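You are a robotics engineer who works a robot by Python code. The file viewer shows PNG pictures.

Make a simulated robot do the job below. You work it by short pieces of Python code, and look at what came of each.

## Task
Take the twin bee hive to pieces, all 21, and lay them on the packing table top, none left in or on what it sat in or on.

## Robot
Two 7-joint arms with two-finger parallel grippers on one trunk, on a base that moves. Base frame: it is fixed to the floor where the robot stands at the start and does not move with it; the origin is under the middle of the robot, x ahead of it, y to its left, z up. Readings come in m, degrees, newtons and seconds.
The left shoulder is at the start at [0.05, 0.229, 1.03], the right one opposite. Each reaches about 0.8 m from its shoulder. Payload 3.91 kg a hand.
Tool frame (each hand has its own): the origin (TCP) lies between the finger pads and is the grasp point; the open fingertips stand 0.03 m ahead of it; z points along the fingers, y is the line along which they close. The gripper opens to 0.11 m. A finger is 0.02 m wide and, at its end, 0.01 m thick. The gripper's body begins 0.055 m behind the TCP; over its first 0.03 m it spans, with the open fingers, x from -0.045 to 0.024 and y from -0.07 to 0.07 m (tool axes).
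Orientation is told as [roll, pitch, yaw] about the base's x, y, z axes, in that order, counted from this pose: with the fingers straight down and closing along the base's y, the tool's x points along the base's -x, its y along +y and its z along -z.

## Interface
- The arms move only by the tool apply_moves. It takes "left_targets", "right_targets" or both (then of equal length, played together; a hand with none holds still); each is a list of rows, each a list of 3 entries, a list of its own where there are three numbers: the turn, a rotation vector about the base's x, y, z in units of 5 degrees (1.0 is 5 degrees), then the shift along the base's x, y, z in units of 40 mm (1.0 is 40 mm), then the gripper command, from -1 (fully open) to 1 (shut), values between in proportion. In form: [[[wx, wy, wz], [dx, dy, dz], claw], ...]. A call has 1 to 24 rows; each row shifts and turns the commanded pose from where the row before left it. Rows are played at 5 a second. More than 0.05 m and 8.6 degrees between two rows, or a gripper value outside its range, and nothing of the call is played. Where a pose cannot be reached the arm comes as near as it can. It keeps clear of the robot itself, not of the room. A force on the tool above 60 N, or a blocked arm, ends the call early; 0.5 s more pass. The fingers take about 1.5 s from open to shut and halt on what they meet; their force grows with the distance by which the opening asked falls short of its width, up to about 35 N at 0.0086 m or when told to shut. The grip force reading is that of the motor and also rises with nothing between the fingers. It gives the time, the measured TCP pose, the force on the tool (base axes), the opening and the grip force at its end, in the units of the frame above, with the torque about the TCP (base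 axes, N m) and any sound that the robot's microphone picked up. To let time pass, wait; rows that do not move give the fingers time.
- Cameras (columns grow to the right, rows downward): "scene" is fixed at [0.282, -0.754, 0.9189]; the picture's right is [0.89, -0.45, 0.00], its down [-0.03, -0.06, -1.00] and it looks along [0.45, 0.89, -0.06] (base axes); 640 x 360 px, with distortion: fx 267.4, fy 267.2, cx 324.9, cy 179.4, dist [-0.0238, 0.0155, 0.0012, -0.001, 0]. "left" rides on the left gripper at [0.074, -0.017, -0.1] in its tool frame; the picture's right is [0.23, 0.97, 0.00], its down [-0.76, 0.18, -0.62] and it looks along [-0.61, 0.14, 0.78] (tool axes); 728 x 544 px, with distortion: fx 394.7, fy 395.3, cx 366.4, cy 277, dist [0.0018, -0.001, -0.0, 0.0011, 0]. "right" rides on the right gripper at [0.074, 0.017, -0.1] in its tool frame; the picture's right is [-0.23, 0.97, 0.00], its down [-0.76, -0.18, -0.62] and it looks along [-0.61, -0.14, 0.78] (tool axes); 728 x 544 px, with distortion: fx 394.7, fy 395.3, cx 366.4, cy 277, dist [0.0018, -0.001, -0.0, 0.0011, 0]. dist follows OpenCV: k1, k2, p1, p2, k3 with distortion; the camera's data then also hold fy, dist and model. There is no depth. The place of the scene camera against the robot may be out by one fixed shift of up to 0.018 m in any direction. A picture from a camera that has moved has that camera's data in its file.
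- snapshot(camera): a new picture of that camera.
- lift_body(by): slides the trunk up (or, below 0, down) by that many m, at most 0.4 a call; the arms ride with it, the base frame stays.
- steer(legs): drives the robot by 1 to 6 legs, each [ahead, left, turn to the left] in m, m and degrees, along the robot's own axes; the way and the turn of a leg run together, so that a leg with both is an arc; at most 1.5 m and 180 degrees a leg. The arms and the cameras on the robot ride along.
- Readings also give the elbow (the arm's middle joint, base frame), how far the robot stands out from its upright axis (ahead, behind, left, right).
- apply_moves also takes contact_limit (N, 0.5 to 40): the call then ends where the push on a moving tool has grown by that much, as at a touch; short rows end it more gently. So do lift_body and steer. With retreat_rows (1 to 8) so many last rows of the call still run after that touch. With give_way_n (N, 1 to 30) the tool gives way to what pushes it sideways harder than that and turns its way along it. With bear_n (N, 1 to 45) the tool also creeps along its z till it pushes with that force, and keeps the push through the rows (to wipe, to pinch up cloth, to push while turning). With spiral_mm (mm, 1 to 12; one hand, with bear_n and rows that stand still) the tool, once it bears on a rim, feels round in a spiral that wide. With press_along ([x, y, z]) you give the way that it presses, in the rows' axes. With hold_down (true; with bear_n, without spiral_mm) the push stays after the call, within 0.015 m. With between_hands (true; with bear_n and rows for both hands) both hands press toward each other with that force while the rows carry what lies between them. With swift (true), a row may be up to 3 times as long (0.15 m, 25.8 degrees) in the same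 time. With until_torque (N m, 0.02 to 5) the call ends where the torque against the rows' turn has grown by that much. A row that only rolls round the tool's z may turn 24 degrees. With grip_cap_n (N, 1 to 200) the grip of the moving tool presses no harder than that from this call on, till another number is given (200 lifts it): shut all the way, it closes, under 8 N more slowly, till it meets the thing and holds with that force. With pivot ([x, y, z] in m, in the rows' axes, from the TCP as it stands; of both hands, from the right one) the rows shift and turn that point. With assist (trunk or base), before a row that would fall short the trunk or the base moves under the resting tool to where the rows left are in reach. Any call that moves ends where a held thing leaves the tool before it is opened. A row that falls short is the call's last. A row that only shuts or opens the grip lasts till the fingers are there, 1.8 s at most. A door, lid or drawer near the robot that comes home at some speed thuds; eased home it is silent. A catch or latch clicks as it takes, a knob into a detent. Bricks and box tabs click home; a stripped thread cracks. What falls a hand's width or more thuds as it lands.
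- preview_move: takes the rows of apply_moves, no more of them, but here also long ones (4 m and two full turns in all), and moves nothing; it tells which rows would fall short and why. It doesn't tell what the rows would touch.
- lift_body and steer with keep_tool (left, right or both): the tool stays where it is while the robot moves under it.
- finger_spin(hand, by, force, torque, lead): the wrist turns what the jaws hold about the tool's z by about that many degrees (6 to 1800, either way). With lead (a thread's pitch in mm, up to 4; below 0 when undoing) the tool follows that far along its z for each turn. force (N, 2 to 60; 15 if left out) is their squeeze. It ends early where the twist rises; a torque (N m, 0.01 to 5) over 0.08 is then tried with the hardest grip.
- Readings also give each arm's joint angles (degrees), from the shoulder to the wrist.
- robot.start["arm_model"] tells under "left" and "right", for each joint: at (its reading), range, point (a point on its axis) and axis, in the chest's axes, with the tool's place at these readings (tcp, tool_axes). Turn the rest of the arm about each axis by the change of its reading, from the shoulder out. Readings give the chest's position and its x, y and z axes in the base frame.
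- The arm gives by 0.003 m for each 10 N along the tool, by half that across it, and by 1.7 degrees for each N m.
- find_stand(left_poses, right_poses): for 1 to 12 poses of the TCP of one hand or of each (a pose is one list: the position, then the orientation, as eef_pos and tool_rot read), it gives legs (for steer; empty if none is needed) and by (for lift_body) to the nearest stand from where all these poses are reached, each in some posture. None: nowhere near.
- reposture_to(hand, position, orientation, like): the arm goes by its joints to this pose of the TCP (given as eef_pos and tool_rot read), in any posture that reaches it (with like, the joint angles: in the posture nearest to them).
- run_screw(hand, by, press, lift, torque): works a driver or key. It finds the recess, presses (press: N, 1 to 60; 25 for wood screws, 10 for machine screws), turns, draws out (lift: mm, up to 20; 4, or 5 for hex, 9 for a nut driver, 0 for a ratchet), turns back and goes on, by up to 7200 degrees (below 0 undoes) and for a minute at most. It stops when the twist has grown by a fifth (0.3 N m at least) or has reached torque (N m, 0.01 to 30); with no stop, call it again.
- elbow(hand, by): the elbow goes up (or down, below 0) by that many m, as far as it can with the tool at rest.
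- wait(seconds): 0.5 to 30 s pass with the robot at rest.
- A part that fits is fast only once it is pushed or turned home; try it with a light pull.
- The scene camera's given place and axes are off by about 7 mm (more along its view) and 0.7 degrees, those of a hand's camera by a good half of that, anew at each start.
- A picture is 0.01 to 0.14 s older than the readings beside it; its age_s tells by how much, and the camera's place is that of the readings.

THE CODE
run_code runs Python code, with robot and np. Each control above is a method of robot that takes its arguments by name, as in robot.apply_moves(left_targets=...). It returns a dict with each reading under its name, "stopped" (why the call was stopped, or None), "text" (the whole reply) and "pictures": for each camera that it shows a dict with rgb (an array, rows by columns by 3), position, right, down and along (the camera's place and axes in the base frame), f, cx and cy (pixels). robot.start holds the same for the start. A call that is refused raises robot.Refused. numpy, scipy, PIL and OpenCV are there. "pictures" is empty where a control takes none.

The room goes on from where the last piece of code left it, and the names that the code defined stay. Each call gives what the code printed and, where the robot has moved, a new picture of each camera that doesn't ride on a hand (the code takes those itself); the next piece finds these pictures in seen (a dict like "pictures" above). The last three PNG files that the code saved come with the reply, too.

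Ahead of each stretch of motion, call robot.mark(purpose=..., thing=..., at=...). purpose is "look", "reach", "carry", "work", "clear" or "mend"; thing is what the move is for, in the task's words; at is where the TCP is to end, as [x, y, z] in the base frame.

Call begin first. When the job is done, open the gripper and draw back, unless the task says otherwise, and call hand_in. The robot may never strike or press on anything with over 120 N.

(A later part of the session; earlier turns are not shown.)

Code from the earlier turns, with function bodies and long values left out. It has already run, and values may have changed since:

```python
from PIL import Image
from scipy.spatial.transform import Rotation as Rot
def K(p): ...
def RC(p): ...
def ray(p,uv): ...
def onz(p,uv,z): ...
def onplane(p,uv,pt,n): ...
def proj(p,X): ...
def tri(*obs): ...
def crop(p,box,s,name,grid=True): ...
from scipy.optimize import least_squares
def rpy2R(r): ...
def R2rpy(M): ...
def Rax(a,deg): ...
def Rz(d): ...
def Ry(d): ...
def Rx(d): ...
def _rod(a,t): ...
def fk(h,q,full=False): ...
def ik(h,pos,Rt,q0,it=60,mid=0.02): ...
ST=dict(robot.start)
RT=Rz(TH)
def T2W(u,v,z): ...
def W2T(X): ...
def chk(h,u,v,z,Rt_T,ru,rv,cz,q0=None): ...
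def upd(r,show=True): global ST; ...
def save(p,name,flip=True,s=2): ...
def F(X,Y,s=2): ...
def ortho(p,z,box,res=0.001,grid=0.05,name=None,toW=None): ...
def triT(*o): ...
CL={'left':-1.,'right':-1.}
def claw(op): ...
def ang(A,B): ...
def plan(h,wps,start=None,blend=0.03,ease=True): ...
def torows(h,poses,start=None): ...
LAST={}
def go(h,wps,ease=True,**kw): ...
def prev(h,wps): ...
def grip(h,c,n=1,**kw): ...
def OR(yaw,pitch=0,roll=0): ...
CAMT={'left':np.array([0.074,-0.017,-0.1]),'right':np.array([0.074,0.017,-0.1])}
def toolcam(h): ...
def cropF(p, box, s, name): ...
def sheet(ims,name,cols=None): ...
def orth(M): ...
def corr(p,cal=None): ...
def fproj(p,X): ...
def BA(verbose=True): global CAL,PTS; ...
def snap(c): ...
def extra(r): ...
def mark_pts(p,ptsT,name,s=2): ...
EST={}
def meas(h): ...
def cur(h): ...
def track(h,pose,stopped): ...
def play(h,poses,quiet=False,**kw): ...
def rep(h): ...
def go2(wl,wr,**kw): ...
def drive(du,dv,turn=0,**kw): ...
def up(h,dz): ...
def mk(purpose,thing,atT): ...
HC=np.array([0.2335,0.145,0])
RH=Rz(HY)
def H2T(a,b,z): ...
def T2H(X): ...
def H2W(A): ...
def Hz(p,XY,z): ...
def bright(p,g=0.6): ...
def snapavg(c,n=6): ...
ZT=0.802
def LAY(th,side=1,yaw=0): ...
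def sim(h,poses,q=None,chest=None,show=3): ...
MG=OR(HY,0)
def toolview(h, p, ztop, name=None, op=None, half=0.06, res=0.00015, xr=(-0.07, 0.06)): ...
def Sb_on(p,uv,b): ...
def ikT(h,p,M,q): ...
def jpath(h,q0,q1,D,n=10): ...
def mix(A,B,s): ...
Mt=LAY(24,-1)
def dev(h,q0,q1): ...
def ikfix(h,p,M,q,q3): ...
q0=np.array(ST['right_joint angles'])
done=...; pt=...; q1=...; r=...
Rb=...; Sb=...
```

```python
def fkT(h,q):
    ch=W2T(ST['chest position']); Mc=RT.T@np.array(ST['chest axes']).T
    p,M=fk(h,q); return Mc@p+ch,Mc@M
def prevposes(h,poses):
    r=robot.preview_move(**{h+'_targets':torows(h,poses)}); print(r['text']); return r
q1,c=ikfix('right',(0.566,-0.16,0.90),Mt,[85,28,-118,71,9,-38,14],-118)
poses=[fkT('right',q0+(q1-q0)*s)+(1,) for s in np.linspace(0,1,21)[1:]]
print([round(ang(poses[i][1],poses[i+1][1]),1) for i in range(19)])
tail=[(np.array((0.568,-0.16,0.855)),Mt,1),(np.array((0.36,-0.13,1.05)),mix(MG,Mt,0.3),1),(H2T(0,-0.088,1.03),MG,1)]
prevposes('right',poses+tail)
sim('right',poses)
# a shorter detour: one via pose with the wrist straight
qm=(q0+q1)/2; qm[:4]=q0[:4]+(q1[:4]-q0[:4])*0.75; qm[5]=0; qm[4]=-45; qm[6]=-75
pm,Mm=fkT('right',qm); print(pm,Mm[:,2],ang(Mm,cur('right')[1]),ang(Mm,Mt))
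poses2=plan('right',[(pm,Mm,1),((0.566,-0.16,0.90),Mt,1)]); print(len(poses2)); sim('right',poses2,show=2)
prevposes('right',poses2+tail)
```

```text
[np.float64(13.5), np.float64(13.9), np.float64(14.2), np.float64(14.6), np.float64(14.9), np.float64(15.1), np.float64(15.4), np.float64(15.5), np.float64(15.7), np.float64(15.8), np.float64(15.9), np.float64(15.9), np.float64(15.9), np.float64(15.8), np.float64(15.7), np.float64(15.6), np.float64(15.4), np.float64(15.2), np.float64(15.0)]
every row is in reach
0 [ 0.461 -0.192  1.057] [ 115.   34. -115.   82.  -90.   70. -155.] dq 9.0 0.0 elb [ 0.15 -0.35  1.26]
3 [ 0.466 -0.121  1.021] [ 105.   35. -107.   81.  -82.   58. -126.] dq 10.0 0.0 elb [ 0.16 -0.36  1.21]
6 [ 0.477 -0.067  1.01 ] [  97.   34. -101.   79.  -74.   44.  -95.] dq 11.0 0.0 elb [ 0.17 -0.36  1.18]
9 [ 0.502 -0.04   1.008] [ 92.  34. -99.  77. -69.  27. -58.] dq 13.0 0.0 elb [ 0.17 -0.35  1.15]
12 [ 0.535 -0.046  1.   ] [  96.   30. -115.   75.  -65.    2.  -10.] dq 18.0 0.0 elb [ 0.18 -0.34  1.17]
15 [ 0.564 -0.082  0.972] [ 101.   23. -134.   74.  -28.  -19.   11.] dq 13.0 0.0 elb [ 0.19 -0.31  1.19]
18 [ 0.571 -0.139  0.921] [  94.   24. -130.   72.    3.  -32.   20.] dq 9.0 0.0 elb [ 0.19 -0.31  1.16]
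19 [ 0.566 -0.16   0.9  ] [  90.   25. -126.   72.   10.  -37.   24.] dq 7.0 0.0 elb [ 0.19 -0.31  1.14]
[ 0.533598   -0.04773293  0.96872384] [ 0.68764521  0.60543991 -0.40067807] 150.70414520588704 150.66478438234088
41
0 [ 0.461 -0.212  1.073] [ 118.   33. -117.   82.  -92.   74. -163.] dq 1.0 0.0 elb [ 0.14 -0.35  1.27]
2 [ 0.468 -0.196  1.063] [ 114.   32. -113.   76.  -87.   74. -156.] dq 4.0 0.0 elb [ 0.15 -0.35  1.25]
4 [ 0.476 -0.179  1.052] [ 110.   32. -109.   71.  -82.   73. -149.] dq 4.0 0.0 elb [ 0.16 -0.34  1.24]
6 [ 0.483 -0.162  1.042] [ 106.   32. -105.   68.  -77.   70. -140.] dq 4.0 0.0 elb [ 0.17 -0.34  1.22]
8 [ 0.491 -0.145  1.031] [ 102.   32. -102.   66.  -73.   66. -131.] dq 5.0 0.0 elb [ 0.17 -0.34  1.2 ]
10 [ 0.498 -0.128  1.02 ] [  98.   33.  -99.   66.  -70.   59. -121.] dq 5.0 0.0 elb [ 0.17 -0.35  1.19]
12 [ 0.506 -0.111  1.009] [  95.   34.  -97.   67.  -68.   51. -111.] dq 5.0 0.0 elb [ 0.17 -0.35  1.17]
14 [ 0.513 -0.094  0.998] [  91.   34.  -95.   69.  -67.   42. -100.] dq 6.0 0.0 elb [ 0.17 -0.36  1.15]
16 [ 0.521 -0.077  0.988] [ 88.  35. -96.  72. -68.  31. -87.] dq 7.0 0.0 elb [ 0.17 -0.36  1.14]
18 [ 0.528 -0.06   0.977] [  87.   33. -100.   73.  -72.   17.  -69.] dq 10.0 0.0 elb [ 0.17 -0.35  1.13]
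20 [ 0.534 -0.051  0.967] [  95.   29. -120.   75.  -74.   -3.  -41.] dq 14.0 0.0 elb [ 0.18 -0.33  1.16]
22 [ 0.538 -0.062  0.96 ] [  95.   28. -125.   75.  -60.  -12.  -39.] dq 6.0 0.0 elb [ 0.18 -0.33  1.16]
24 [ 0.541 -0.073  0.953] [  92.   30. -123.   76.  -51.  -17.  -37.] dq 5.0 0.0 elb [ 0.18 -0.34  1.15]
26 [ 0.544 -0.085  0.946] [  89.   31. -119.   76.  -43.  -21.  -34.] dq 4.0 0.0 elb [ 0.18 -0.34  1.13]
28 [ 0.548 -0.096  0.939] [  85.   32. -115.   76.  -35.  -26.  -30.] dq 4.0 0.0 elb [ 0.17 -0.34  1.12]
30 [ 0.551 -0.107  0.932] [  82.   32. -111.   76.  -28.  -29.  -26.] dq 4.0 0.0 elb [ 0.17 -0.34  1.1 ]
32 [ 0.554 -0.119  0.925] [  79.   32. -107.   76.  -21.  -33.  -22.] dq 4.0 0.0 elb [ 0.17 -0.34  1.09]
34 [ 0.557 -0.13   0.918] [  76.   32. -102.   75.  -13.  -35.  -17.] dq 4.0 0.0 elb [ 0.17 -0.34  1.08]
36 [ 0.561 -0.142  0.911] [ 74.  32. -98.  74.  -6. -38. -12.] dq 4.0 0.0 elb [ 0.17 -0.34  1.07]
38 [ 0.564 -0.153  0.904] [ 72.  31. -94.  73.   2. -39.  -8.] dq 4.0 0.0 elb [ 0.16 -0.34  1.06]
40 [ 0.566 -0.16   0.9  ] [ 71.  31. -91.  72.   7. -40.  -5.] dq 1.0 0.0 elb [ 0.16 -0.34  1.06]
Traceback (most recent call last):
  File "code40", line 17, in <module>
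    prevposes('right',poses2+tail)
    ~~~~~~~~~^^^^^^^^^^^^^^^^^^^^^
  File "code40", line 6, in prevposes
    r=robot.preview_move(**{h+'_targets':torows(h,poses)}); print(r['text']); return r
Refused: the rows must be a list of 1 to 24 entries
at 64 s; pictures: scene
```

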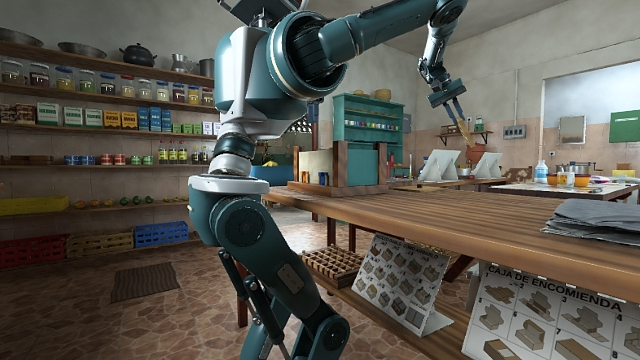

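```python
def handpts(h,op=0.03):
    P_=[[x,y,z] for x in (-0.045,-0.01,0.024) for y in (-0.07,-0.035,0,0.035,0.07) for z in (-0.055,-0.085,-0.115)]
    c=CAMT[h]; P_+=[list(c+[dx,dy,dz]) for dx in (-0.02,0.022) for dy in (-0.02,0.02) for dz in (-0.025,0.012)]
    P_+=[[0.04*np.cos(t),0.04*np.sin(t),z] for t in np.arange(8)*np.pi/4 for z in (-0.14,-0.19,-0.22)]
    return np.array(P_)
def boxd(P_,lo,hi):
    d=np.maximum(np.maximum(np.array(lo)-P_,P_-np.array(hi)),0); return np.linalg.norm(d,axis=1).min()
OBST={'hive':('H',(-0.106,-0.171,0.8),(0.106,0.171,0.9865)),'base':('H',(-0.133,-0.178,0.8),(0.118,0.178,0.835)),'cloth':('T',(0.10,-0.77,0.8),(0.365,-0.528,0.85)),'bin':('T',(0.03,0.472,0.8),(0.67,0.78,0.915)),'table':('T',(0,-0.79,0.75),(0.68,0.78,0.802)),'roof':('T',(0.418,0.095,0.8),(0.652,0.462,0.857))}
def plate(Lh,top,Hh,t,x0=0):
    return np.array([[x0+x,y,z] for x in np.linspace(-Lh/2,Lh/2,9) for y in (-t/2,t/2) for z in np.linspace(top,top+Hh,5)])
def clear(h,poses,held=None,skip=()):
    out={}
    for nm,pts_ in (('hand',handpts(h)),('held',held)):
        if pts_ is None: continue
        for k,(fr,lo,hi) in OBST.items():
            if k in skip: continue
            ds=[]
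            for p,M,c in poses:
                W=pts_@M.T+p
                ds.append(boxd((W-HC)@RH if fr=='H' else W,lo,hi))
            if min(ds)<0.06: out[nm+'-'+k]=(round(float(min(ds)),3),int(np.argmin(ds)))
    print('clear',out,'of',len(poses))
ss=np.linspace(0,1,41)[1:]
poses=[fkT('right',q0+(q1-q0)*s)+(1,) for s in ss]
p0,M0=cur('right'); pf,Mf=fkT('right',q0); print(p0-pf,ang(M0,Mf))
print(max(ang(poses[i][1],poses[i+1][1]) for i in range(39)))
clear('right',poses,plate(0.12,0.0144,0.0985,0.014))
prevposes('right',poses[:24])
```

```text
[-5.91559610e-06  9.67998545e-04 -7.20514488e-05] 0.2642968646636665
7.94139215734324
clear {'hand-table': (0.056, 39), 'held-table': (0.046, 39)} of 40
every row is in reach
at 64 s; pictures: scene
```

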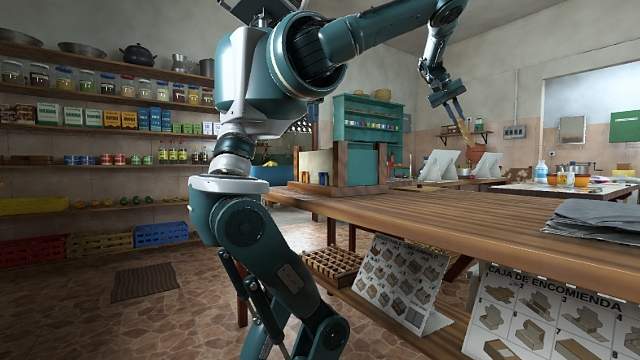

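```python
r=play('right',poses[:24])
r2=prevposes('right',poses[24:]+tail)
if not r['stopped'] and 'every row' in r2['text']:
    play('right',poses[24:])
Rb=snap('right');save(Rb,'r.png');Sb=snap('scene');crop(Sb,(340,80,540,230),6,'s.png')
```

```text
right T [ 0.5228 -0.0399  1.0063] rpy [  20.    63.5 -112. ] F [ 0.1  0.6 -0.3] Tq [-0.03  0.01  0.03] open 0.0128 grip 35.0 q [  96   32 -111   76  -56    9  -35] elb [ 0.18 -0.34  1.17] cz 1.148
every row is in reach
right T [ 0.5657 -0.1591  0.8987] rpy [-66.    0.3  89.8] F [-0.8  0.2 -0.3] Tq [-0.02  0.02  0.  ] open 0.0128 grip 34.6 q [  84   27 -116   71    8  -38   16] elb [ 0.18 -0.32  1.12] cz 1.1537
at 72 s; pictures: scene, r.png, s.png
```

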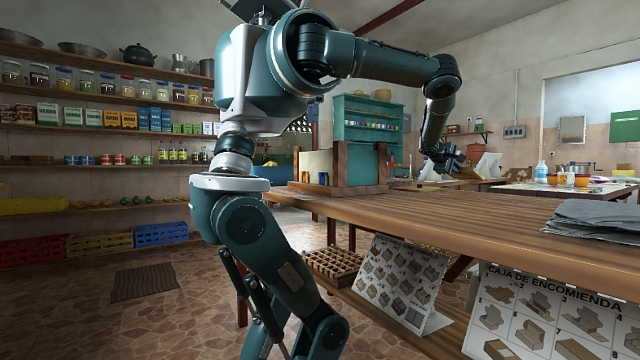

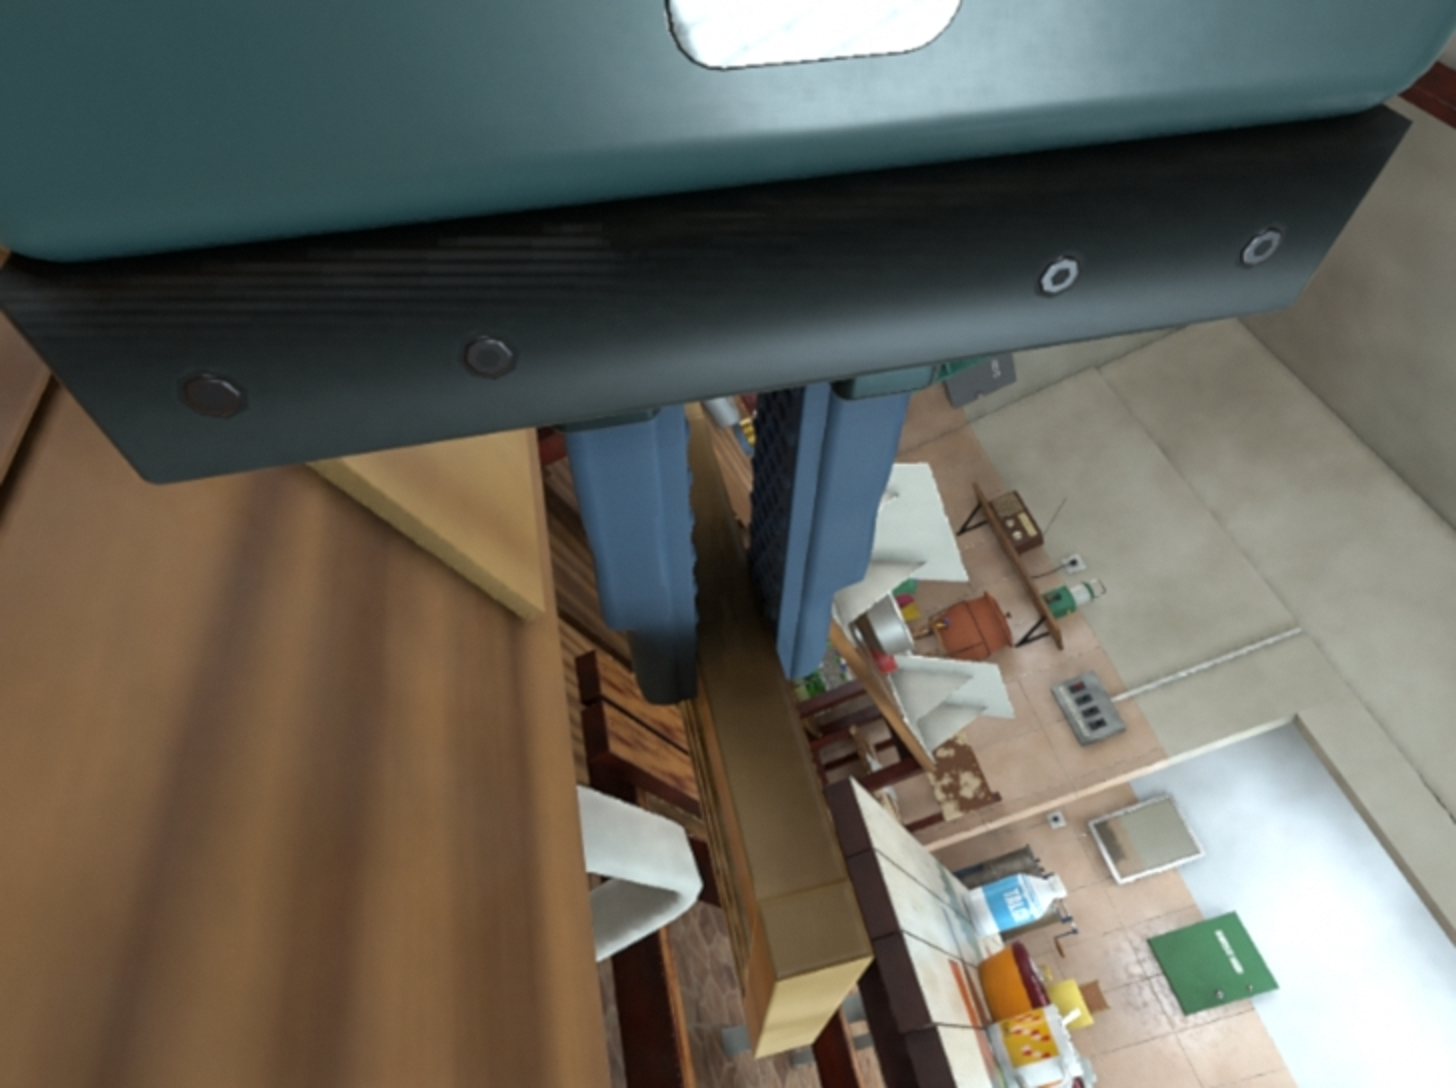

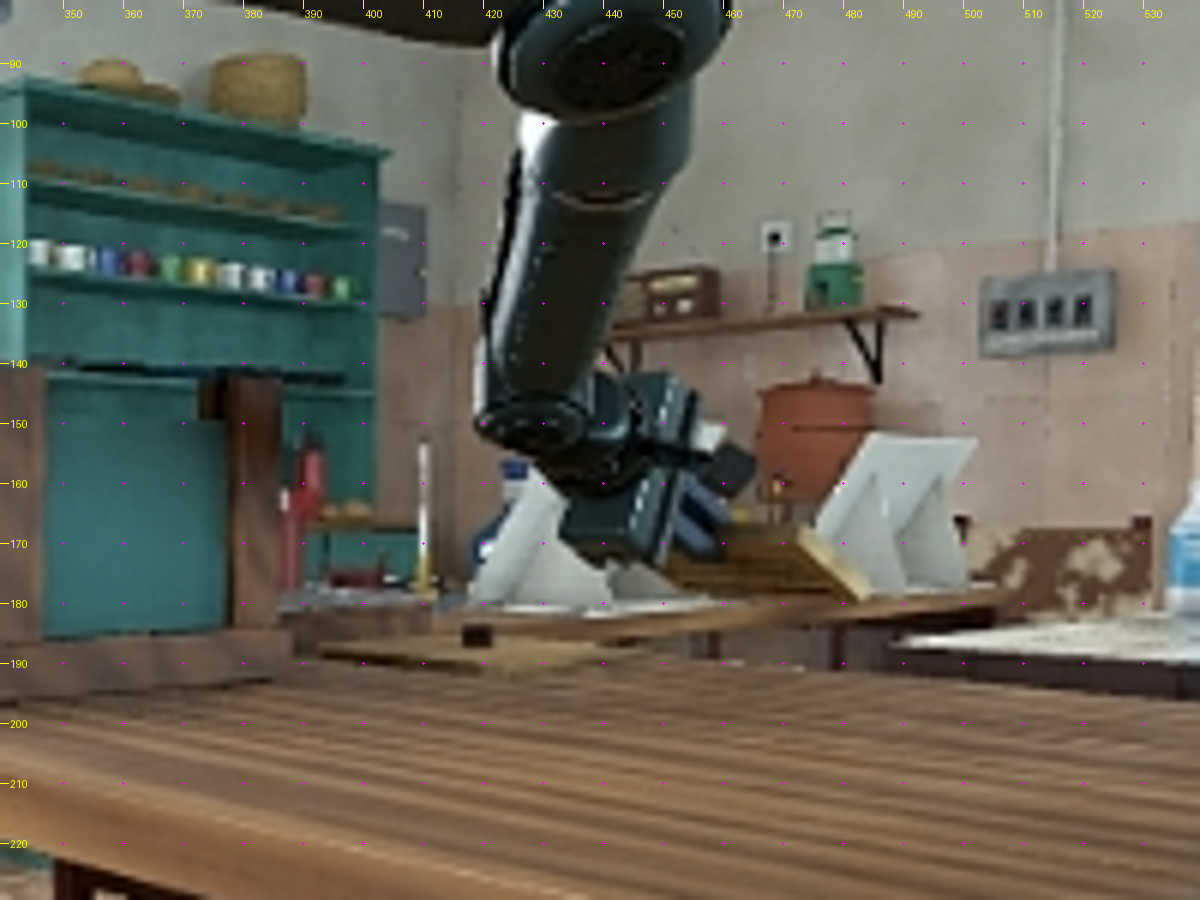

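```python
for XY in [(527,618),(310,467),(560,660),(585,900),(606,1080)]: print(XY,W2T(onz(Rb,F(*XY),ZT)).round(4))
def laypose(far,v,Hh,t,top,th):
    D=top+Hh; s,c=np.sin(np.radians(th)),np.cos(np.radians(th))
    return np.array([far-D*c+t/2*s,v,ZT+D*s+t/2*c])
pl=laypose(0.664,-0.159,0.0985,0.014,0.0144,24);print(pl)
go('right',[(pl+[0,0,0.008],Mt,1,0.02)])
go('right',[(pl+[0,0,-0.005],Mt,1,0.003)],ease=False,contact_limit=2.0)
Rb=snap('right');save(Rb,'r.png',s=1.5);Sb=snap('scene');crop(Sb,(400,130,520,210),10,'s.png')
```

```text
(527, 618) [ 0.6617 -0.0777  0.802 ]
(310, 467) [ 0.5686 -0.078   0.802 ]
(560, 660) [ 0.6806 -0.0863  0.802 ]
(585, 900) [ 0.6793 -0.168   0.802 ]
(606, 1080) [ 0.6798 -0.2124  0.802 ]
[ 0.56370787 -0.159       0.85431539]
right T [ 0.5635 -0.1587  0.8624] rpy [-66.2  -0.1  89.9] F [ 0.4 -0.8 -0.7] Tq [ 0.03  0.06 -0.01] open 0.0128 grip 35.2 q [  79   26 -114   66    2  -37   20] elb [ 0.18 -0.32  1.09] cz 1.1537
STOPPED stopped in row 5 (right hand): the force on the tool changed by as much as was asked; the 
right T [ 0.5635 -0.1592  0.8503] rpy [-66.7   0.   89.8] F [-0.1  1.2 -0.1] Tq [-0.04 -0.03 -0.03] open 0.0128 grip 35.1 q [  77   25 -114   64   -1  -37   21] elb [ 0.18 -0.31  1.08] cz 1.1537
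at 75 s; pictures: scene, r.png, s.png
```

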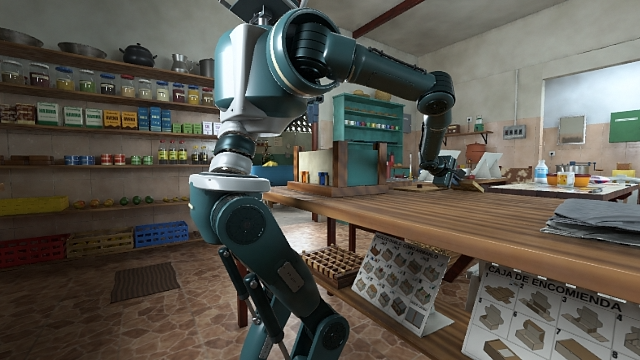

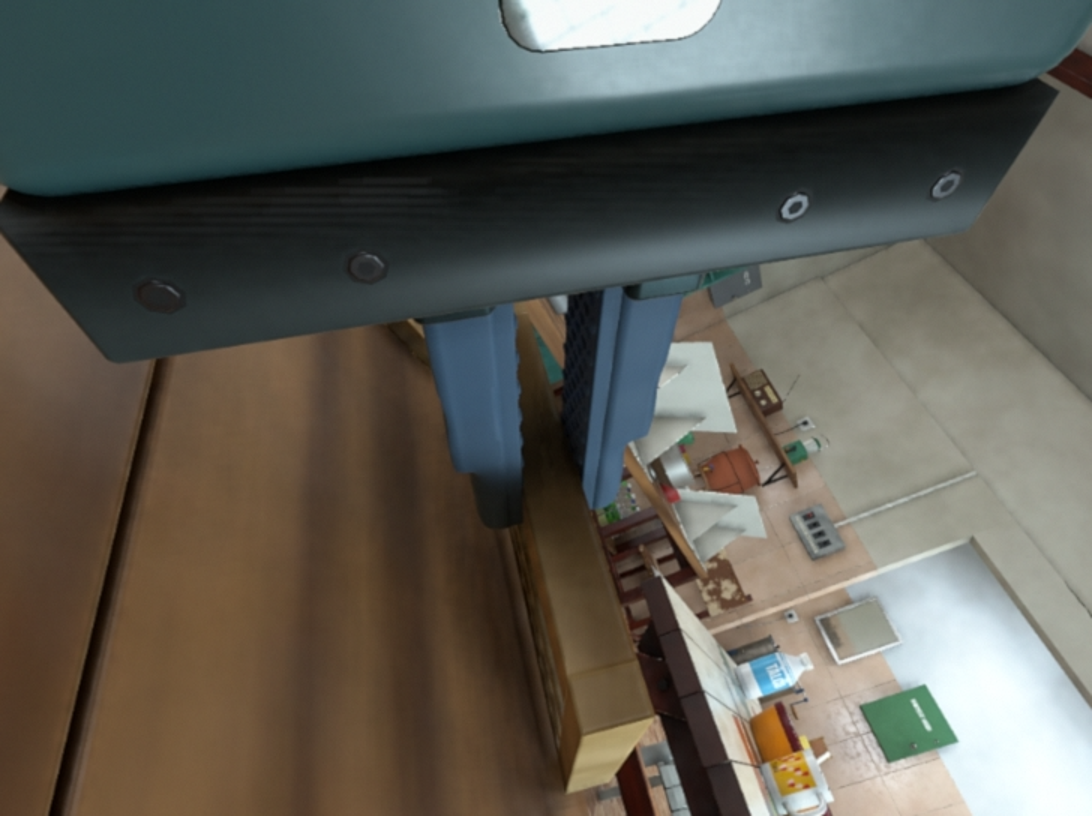

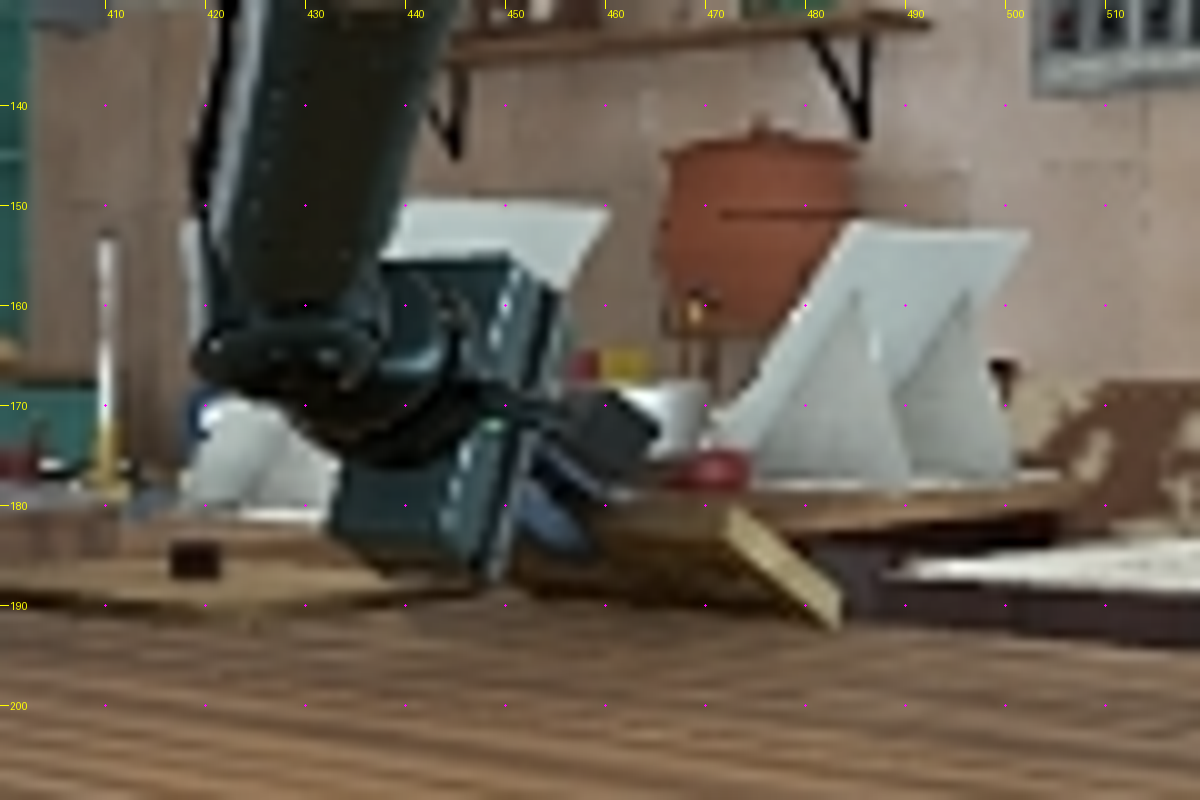

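```python
def release_plan(h,side=-1,yaw=0,maxop=0.09,back=0.03,th2=36):
    p,M=cur(h); th=np.degrees(np.arcsin(-M[2,2])); s,c=np.sin(np.radians(th)),np.cos(np.radians(th))
    op=min(maxop,2*((p[2]-0.03*s-ZT-0.0025)/c-0.01)); sg=1 if M[2,1]<0 else -1
    cpt=np.array([0,sg*(op/2+0.01),0.03]); tip=p+M@cpt; fw=M[:,2]*[1,1,0]; fw/=np.linalg.norm(fw); ax=np.cross([0,0,1],fw)
    wps=[]
    for k in (1,2,3,4):
        Mk_=Rax(ax,(th2-th)*k/4)@M; wps.append((tip-fw*back*k/4+[0,0,0.0003*k]-Mk_@cpt,Mk_,claw(op),0.012))
    return op,wps
op,wps=release_plan('right');print(op)
grip('right',claw(op))
Rb=snap('right');Sb=snap('scene')
mk('clear','ladder of the right feeder',wps[-1][0])
go('right',wps)
Rc=snap('right');Sc=snap('scene')
sheet([Image.fromarray(np.rot90(Rb['rgb'],-1)),Image.fromarray(np.rot90(Rc['rgb'],-1))],'r.png')
crop(Sb,(400,130,520,210),6,'a.png');crop(Sc,(400,130,520,210),6,'b.png')
```

```text
0.0538935567985758
right T [ 0.5637 -0.159   0.8508] rpy [-65.9  -0.1  90.2] F [ 0.4 -0.7  0.2] Tq [ 0.02 -0.02 -0.01] open 0.0535 grip 0.1 q [  77   25 -114   64    1  -36   20] elb [ 0.18 -0.31  1.08] cz 1.1537
right T [ 0.5427 -0.1592  0.8529] rpy [-53.2  -0.1  90.3] F [0.5 0.5 0.2] Tq [ 0.05 -0.02 -0.02] open 0.0533 grip 0.1 q [  86   26 -121   70   28  -34    4] elb [ 0.19 -0.32  1.12] cz 1.1537
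at 78 s; pictures: scene, r.png, a.png, b.png
```

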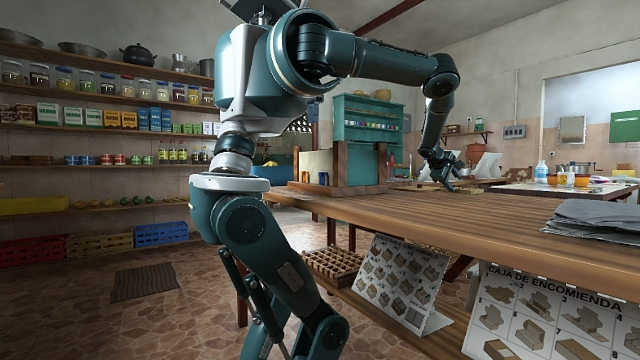

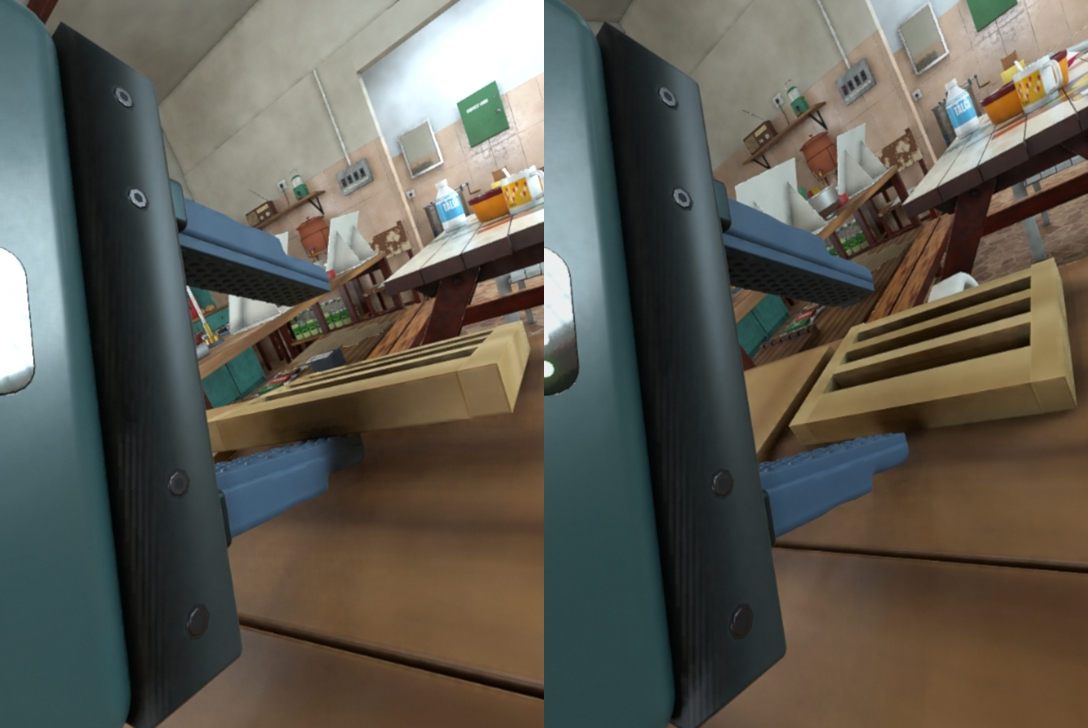

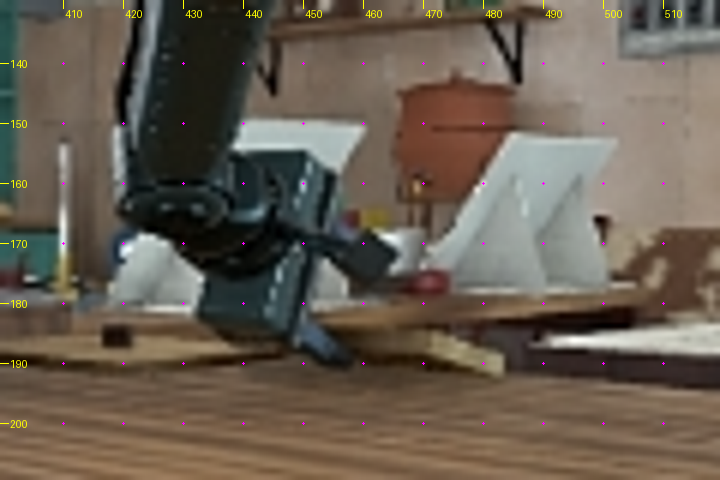

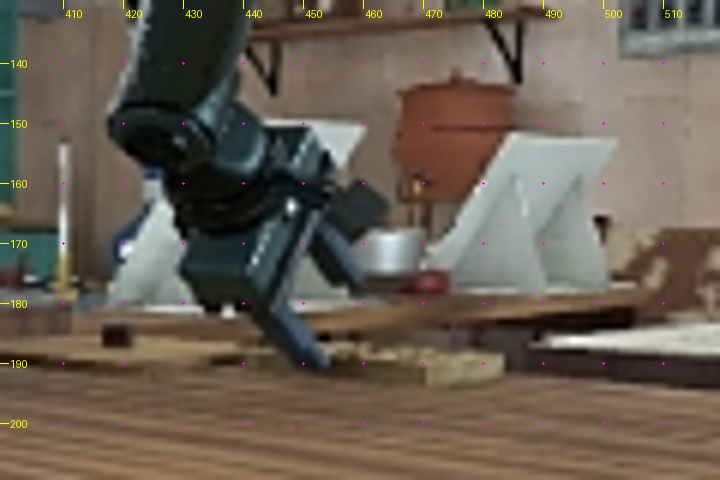

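```python
def fingers(op): return np.array([[x,sg*(op/2+d),z] for x in (-0.01,0.01) for sg in (1,-1) for d in (0,0.01) for z in (0.03,0,-0.03)])
def to_hive(g,op,M=None,zpre=0.04,h='right',zc=1.06):
    M=MG if M is None else M; p,M0=cur(h); pre=np.array(g)+[0,0,zpre]
    w1=p+[-0.02,0,0.05]; w3=np.array([pre[0]+0.01,pre[1]-0.025,zc]); 
    w2=(w1+w3)/2; w2[2]=zc-0.02; w2[1]=min(w2[1],-0.10)
    return [(w1,mix(M0,M,0.1),CL[h],0.035),(w2,mix(M0,M,0.6),claw(op)),(w3,M,claw(op)),(pre,M,claw(op),0.03)]
g=H2T(0,-0.0878,0.9723)
wps=to_hive(g,0.023); ps=plan('right',wps); clear('right',ps,fingers(0.03)); prev('right',wps)
mk('reach','right white frame',g)
play('right',ps)
Rb=snap('right');toolview('right',Rb,0.9563,'o.png');save(Rb,'r.png',s=1.5)
```

```text
clear {'hand-hive': (0.049, 6), 'hand-table': (0.04, 0), 'held-hive': (0.0, 16), 'held-table': (0.024, 0)} of 17
every row is in reach
right T [0.2271 0.0574 1.012 ] rpy [ 0.4 -0.1 -3.8] F [ 0.  -0.5  0.1] Tq [-0.03 -0.02  0.01] open 0.0228 grip 0.2 q [103  12 -95 103 102 -85  93] elb [ 0.21 -0.25  1.22] cz 1.1558
at 82 s; pictures: scene, o.png, r.png
```

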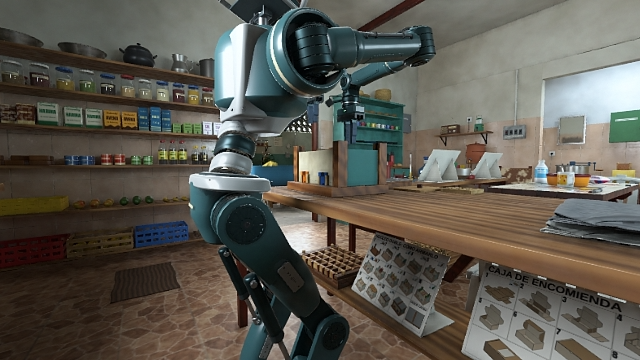

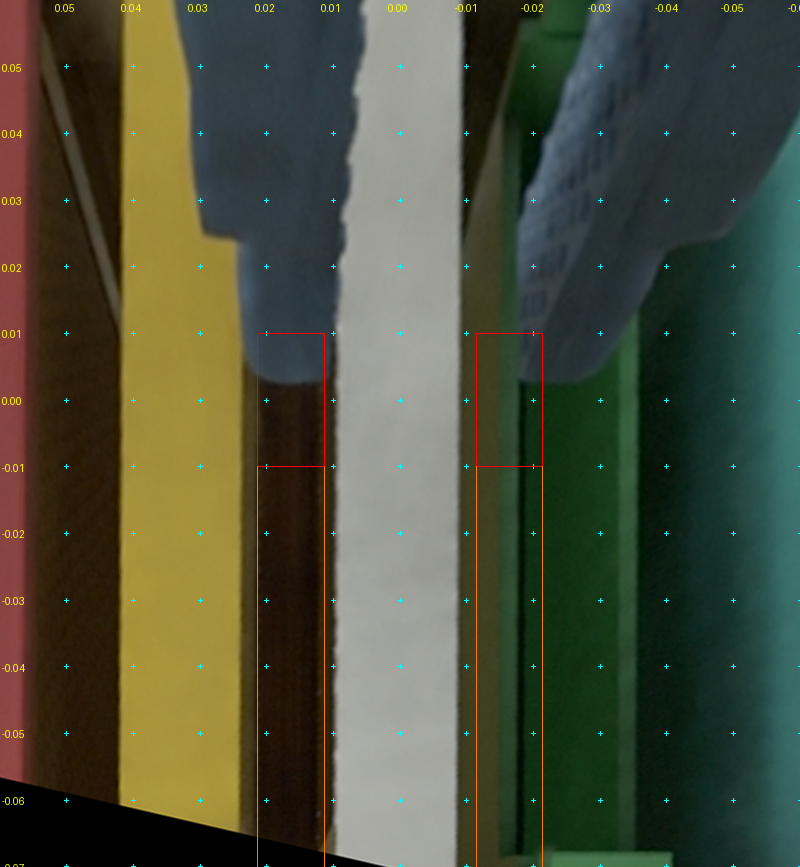

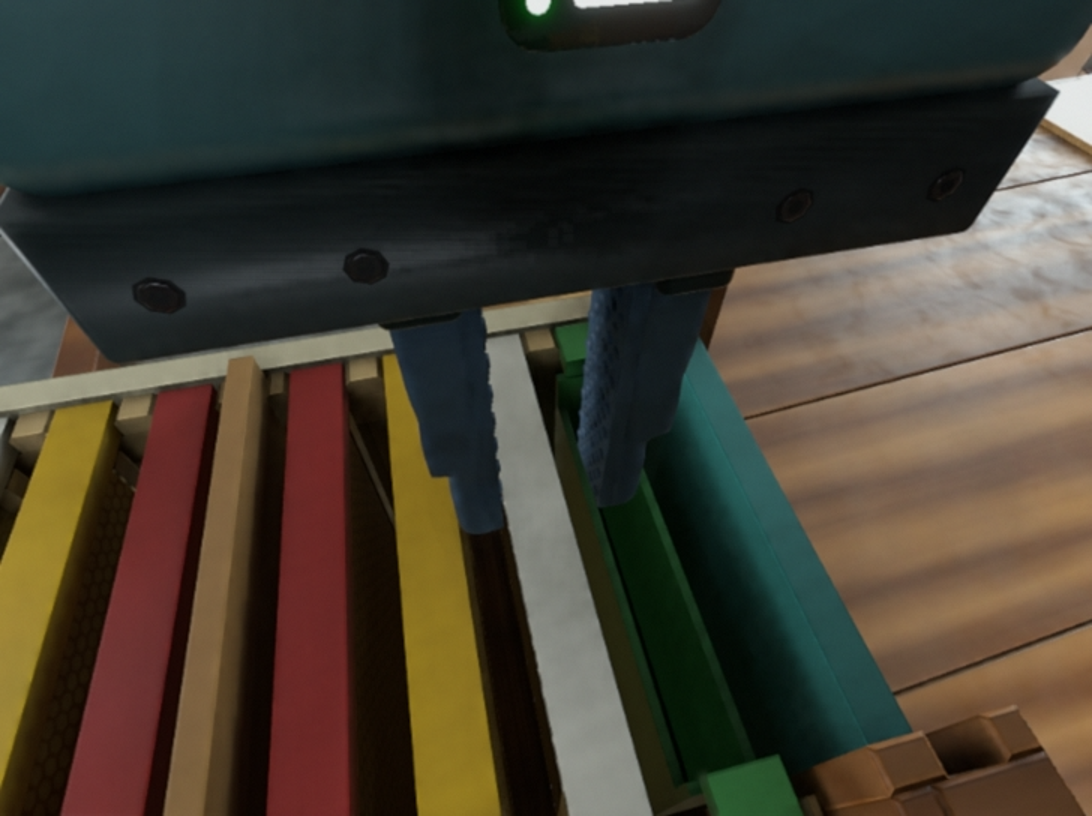

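```python
def take(h,z,dy=0.0,dx=0.0,lim=6):
    p,M=cur(h); p1=p+M@[dx,dy,0]; p1[2]=z
    r=go(h,[(p1+[0,0,0.022],M,None,0.012),(p1,M,None,0.008)],ease=False,contact_limit=lim,quiet=True)
    if r['stopped']: rep(h); return False
    grip(h,1); return True
def liftout(h,dz): return [(up(h,0.015),None,1,0.01),(up(h,0.11),None,1,0.025),(up(h,dz),None,1,0.035)]
if take('right',0.9723,0.0002):
    mk('carry','right white frame',(0.55,-0.315,0.857))
    go('right',liftout('right',0.155))
Rb=snap('right');save(Rb,'r.png',s=1.5);Sb=snap('scene');crop(Sb,(310,80,410,160),12,'s.png')
```

```text
right T [0.2272 0.0577 0.9709] rpy [ 0.6 -0.1 -3.6] F [-0.3 -0.4  0.3] Tq [ 0.    0.   -0.01] open 0.0171 grip 35.4 q [101  12 -99 104  98 -81  94] elb [ 0.21 -0.24  1.2 ] cz 1.1529
right T [0.227  0.057  1.1291] rpy [ 0.5  0.  -3.9] F [-0.2  0.5 -0.3] Tq [0.01 0.01 0.02] open 0.0171 grip 34.6 q [113  12 -86  96 114 -96  90] elb [ 0.19 -0.24  1.28] cz 1.1546
at 86 s; pictures: scene, r.png, s.png
```

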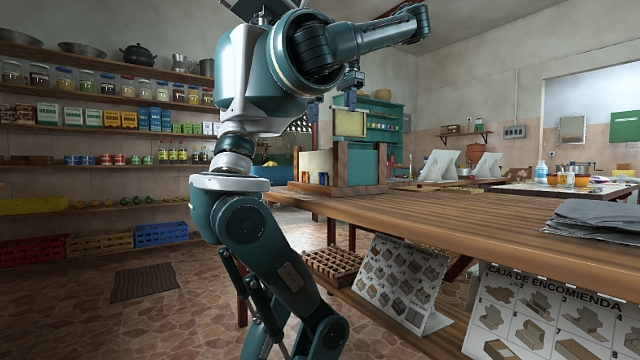

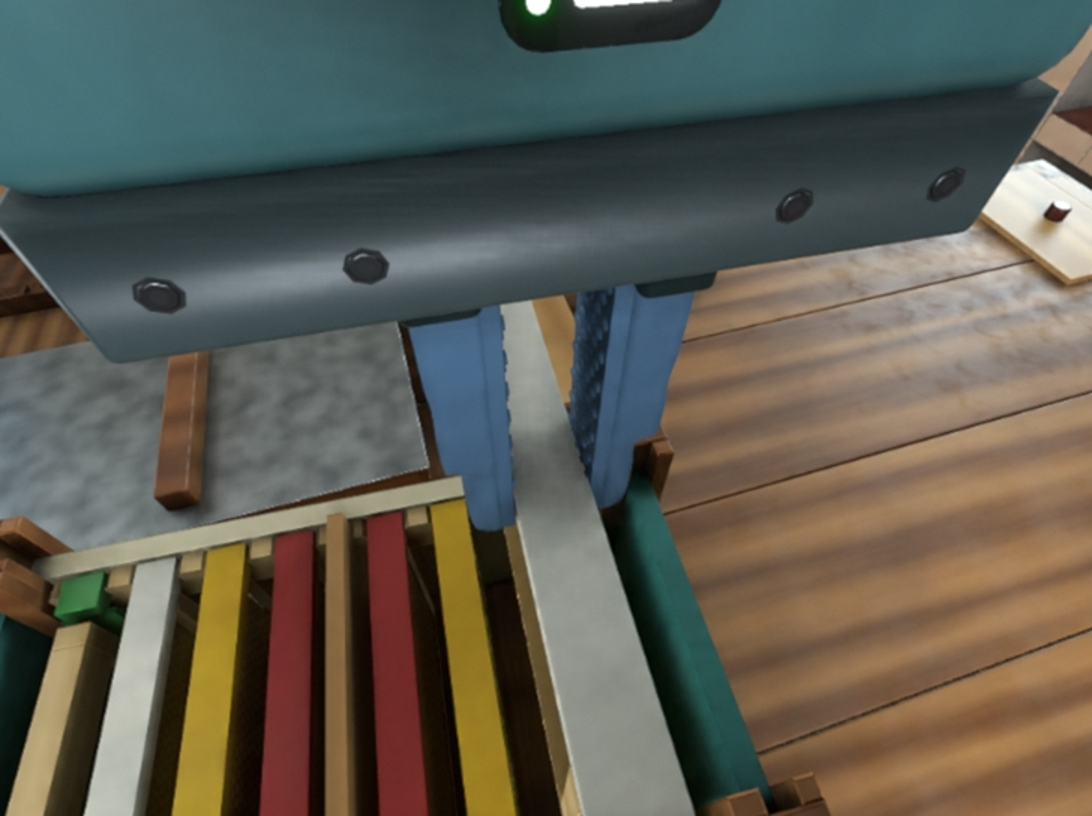

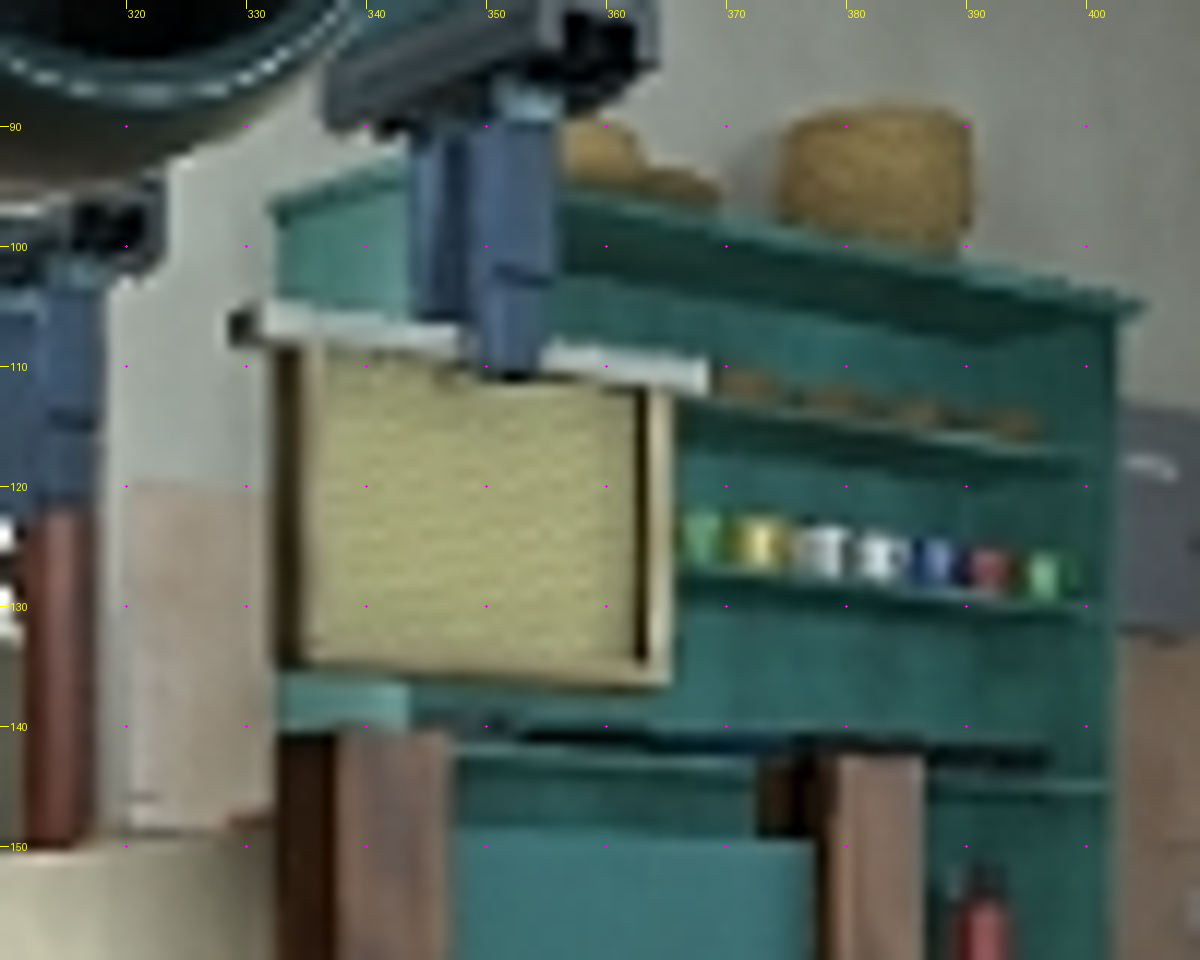

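```python
for uv in [(331,104.4),(368.6,108.8),(335,135.4),(365.4,136.7)]: print(Sb_on(Sb,uv,-0.097))
FH=0.106
def to_table(pl,M,h='right',zc=None,vclear=-0.13):
    p,M0=cur(h); zc=zc or p[2]
    w1=np.array([p[0]+0.35*(pl[0]-p[0]),min(vclear,p[1]+0.5*(pl[1]-p[1])),zc-0.02])
    return [(w1,mix(M0,M,0.45),1),(pl+[-0.01,0,0.07],M,1),(pl+[0,0,0.007],M,1,0.025)]
Mt=LAY(23,-1); pl=laypose(0.666,-0.313,FH,0.018,0.015,23); print(pl)
wps=to_table(pl,Mt); ps=plan('right',wps); clear('right',ps,plate(0.168,0.015,FH,0.018)); prev('right',wps)
pl2=laypose(0.666,-0.493,FH,0.018,0.015,23); prev('right',to_table(pl2,Mt)+[(pl2+[0,0,-0.005],Mt)])
```

```text
[-0.079  -0.097   1.1196]
[ 0.0937 -0.097   1.1228]
[-0.0619 -0.097   1.0132]
[ 0.0787 -0.097   1.0159]
[ 0.55813549 -0.313       0.85756301]
clear {'hand-table': (0.02, 18), 'held-hive': (0.004, 2), 'held-table': (0.007, 18)} of 19
every row is in reach
every row is in reach
at 86 s; pictures: scene
```

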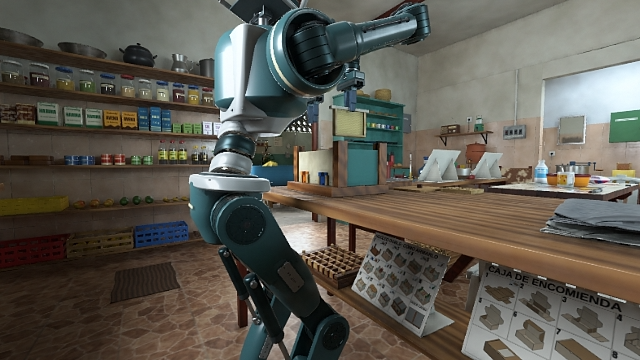

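```python
FH=0.1065
def to_table(pl,M,h='right',zc=None,vclear=-0.14,s1=0.35):
    p,M0=cur(h); zc=zc or p[2]+0.008
    w1=np.array([p[0]+0.3*(pl[0]-p[0]),min(vclear,p[1]+0.45*(pl[1]-p[1])),zc])
    return [(w1,mix(M0,M,s1),1),(pl+[-0.01,0,0.07],M,1),(pl+[0,0,0.006],M,1,0.025)]
def lay(h,wps,held,thing,touch=2.0,minclear=0.012,skip=(),maxop=0.09):
    ps=plan(h,wps); clear(h,ps,held,skip=skip)
    r=prev(h,wps+[(wps[-1][0]+[0,0,-0.01],wps[-1][1])])
    if 'every row' not in r['text']: return False
    r=play(h,ps)
    if r['stopped']: return False
    r=go(h,[(up(h,-0.012),None,1,0.003)],ease=False,contact_limit=touch)
    op,w=release_plan(h,maxop=maxop)
    grip(h,claw(op)); mk('clear',thing,w[-1][0]); LAST['rel']=w
    return True
pl=laypose(0.666,-0.502,FH,0.018,0.015,23)
wps=to_table(pl,Mt); clear('right',plan('right',wps),plate(0.168,0.015,FH,0.018))
mk('carry','right white frame',pl)
ok=lay('right',wps,plate(0.168,0.015,FH,0.018),'right white frame')
if ok: go('right',LAST['rel'])
Rc=snap('right');Image.fromarray(np.rot90(Rc['rgb'],-1)).save('r.png');crop(snap('scene'),(400,130,640,240),5,'s.png')
```

```text
clear {'hand-cloth': (0.057, 20), 'hand-table': (0.019, 20), 'held-hive': (0.016, 1), 'held-table': (0.006, 20)} of 21
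clear {'hand-cloth': (0.057, 20), 'hand-table': (0.019, 20), 'held-hive': (0.016, 1), 'held-table': (0.006, 20)} of 21
right hand would fall short: row 4 (row 4: the arm is stretched; short by 0.011 m and 0.0 degrees; the last pose is in reach with the trunk moved by -0.05 m; with assist the robot looks for a place from which the rows are in reach)
at 86 s; pictures: scene, r.png, s.png
```

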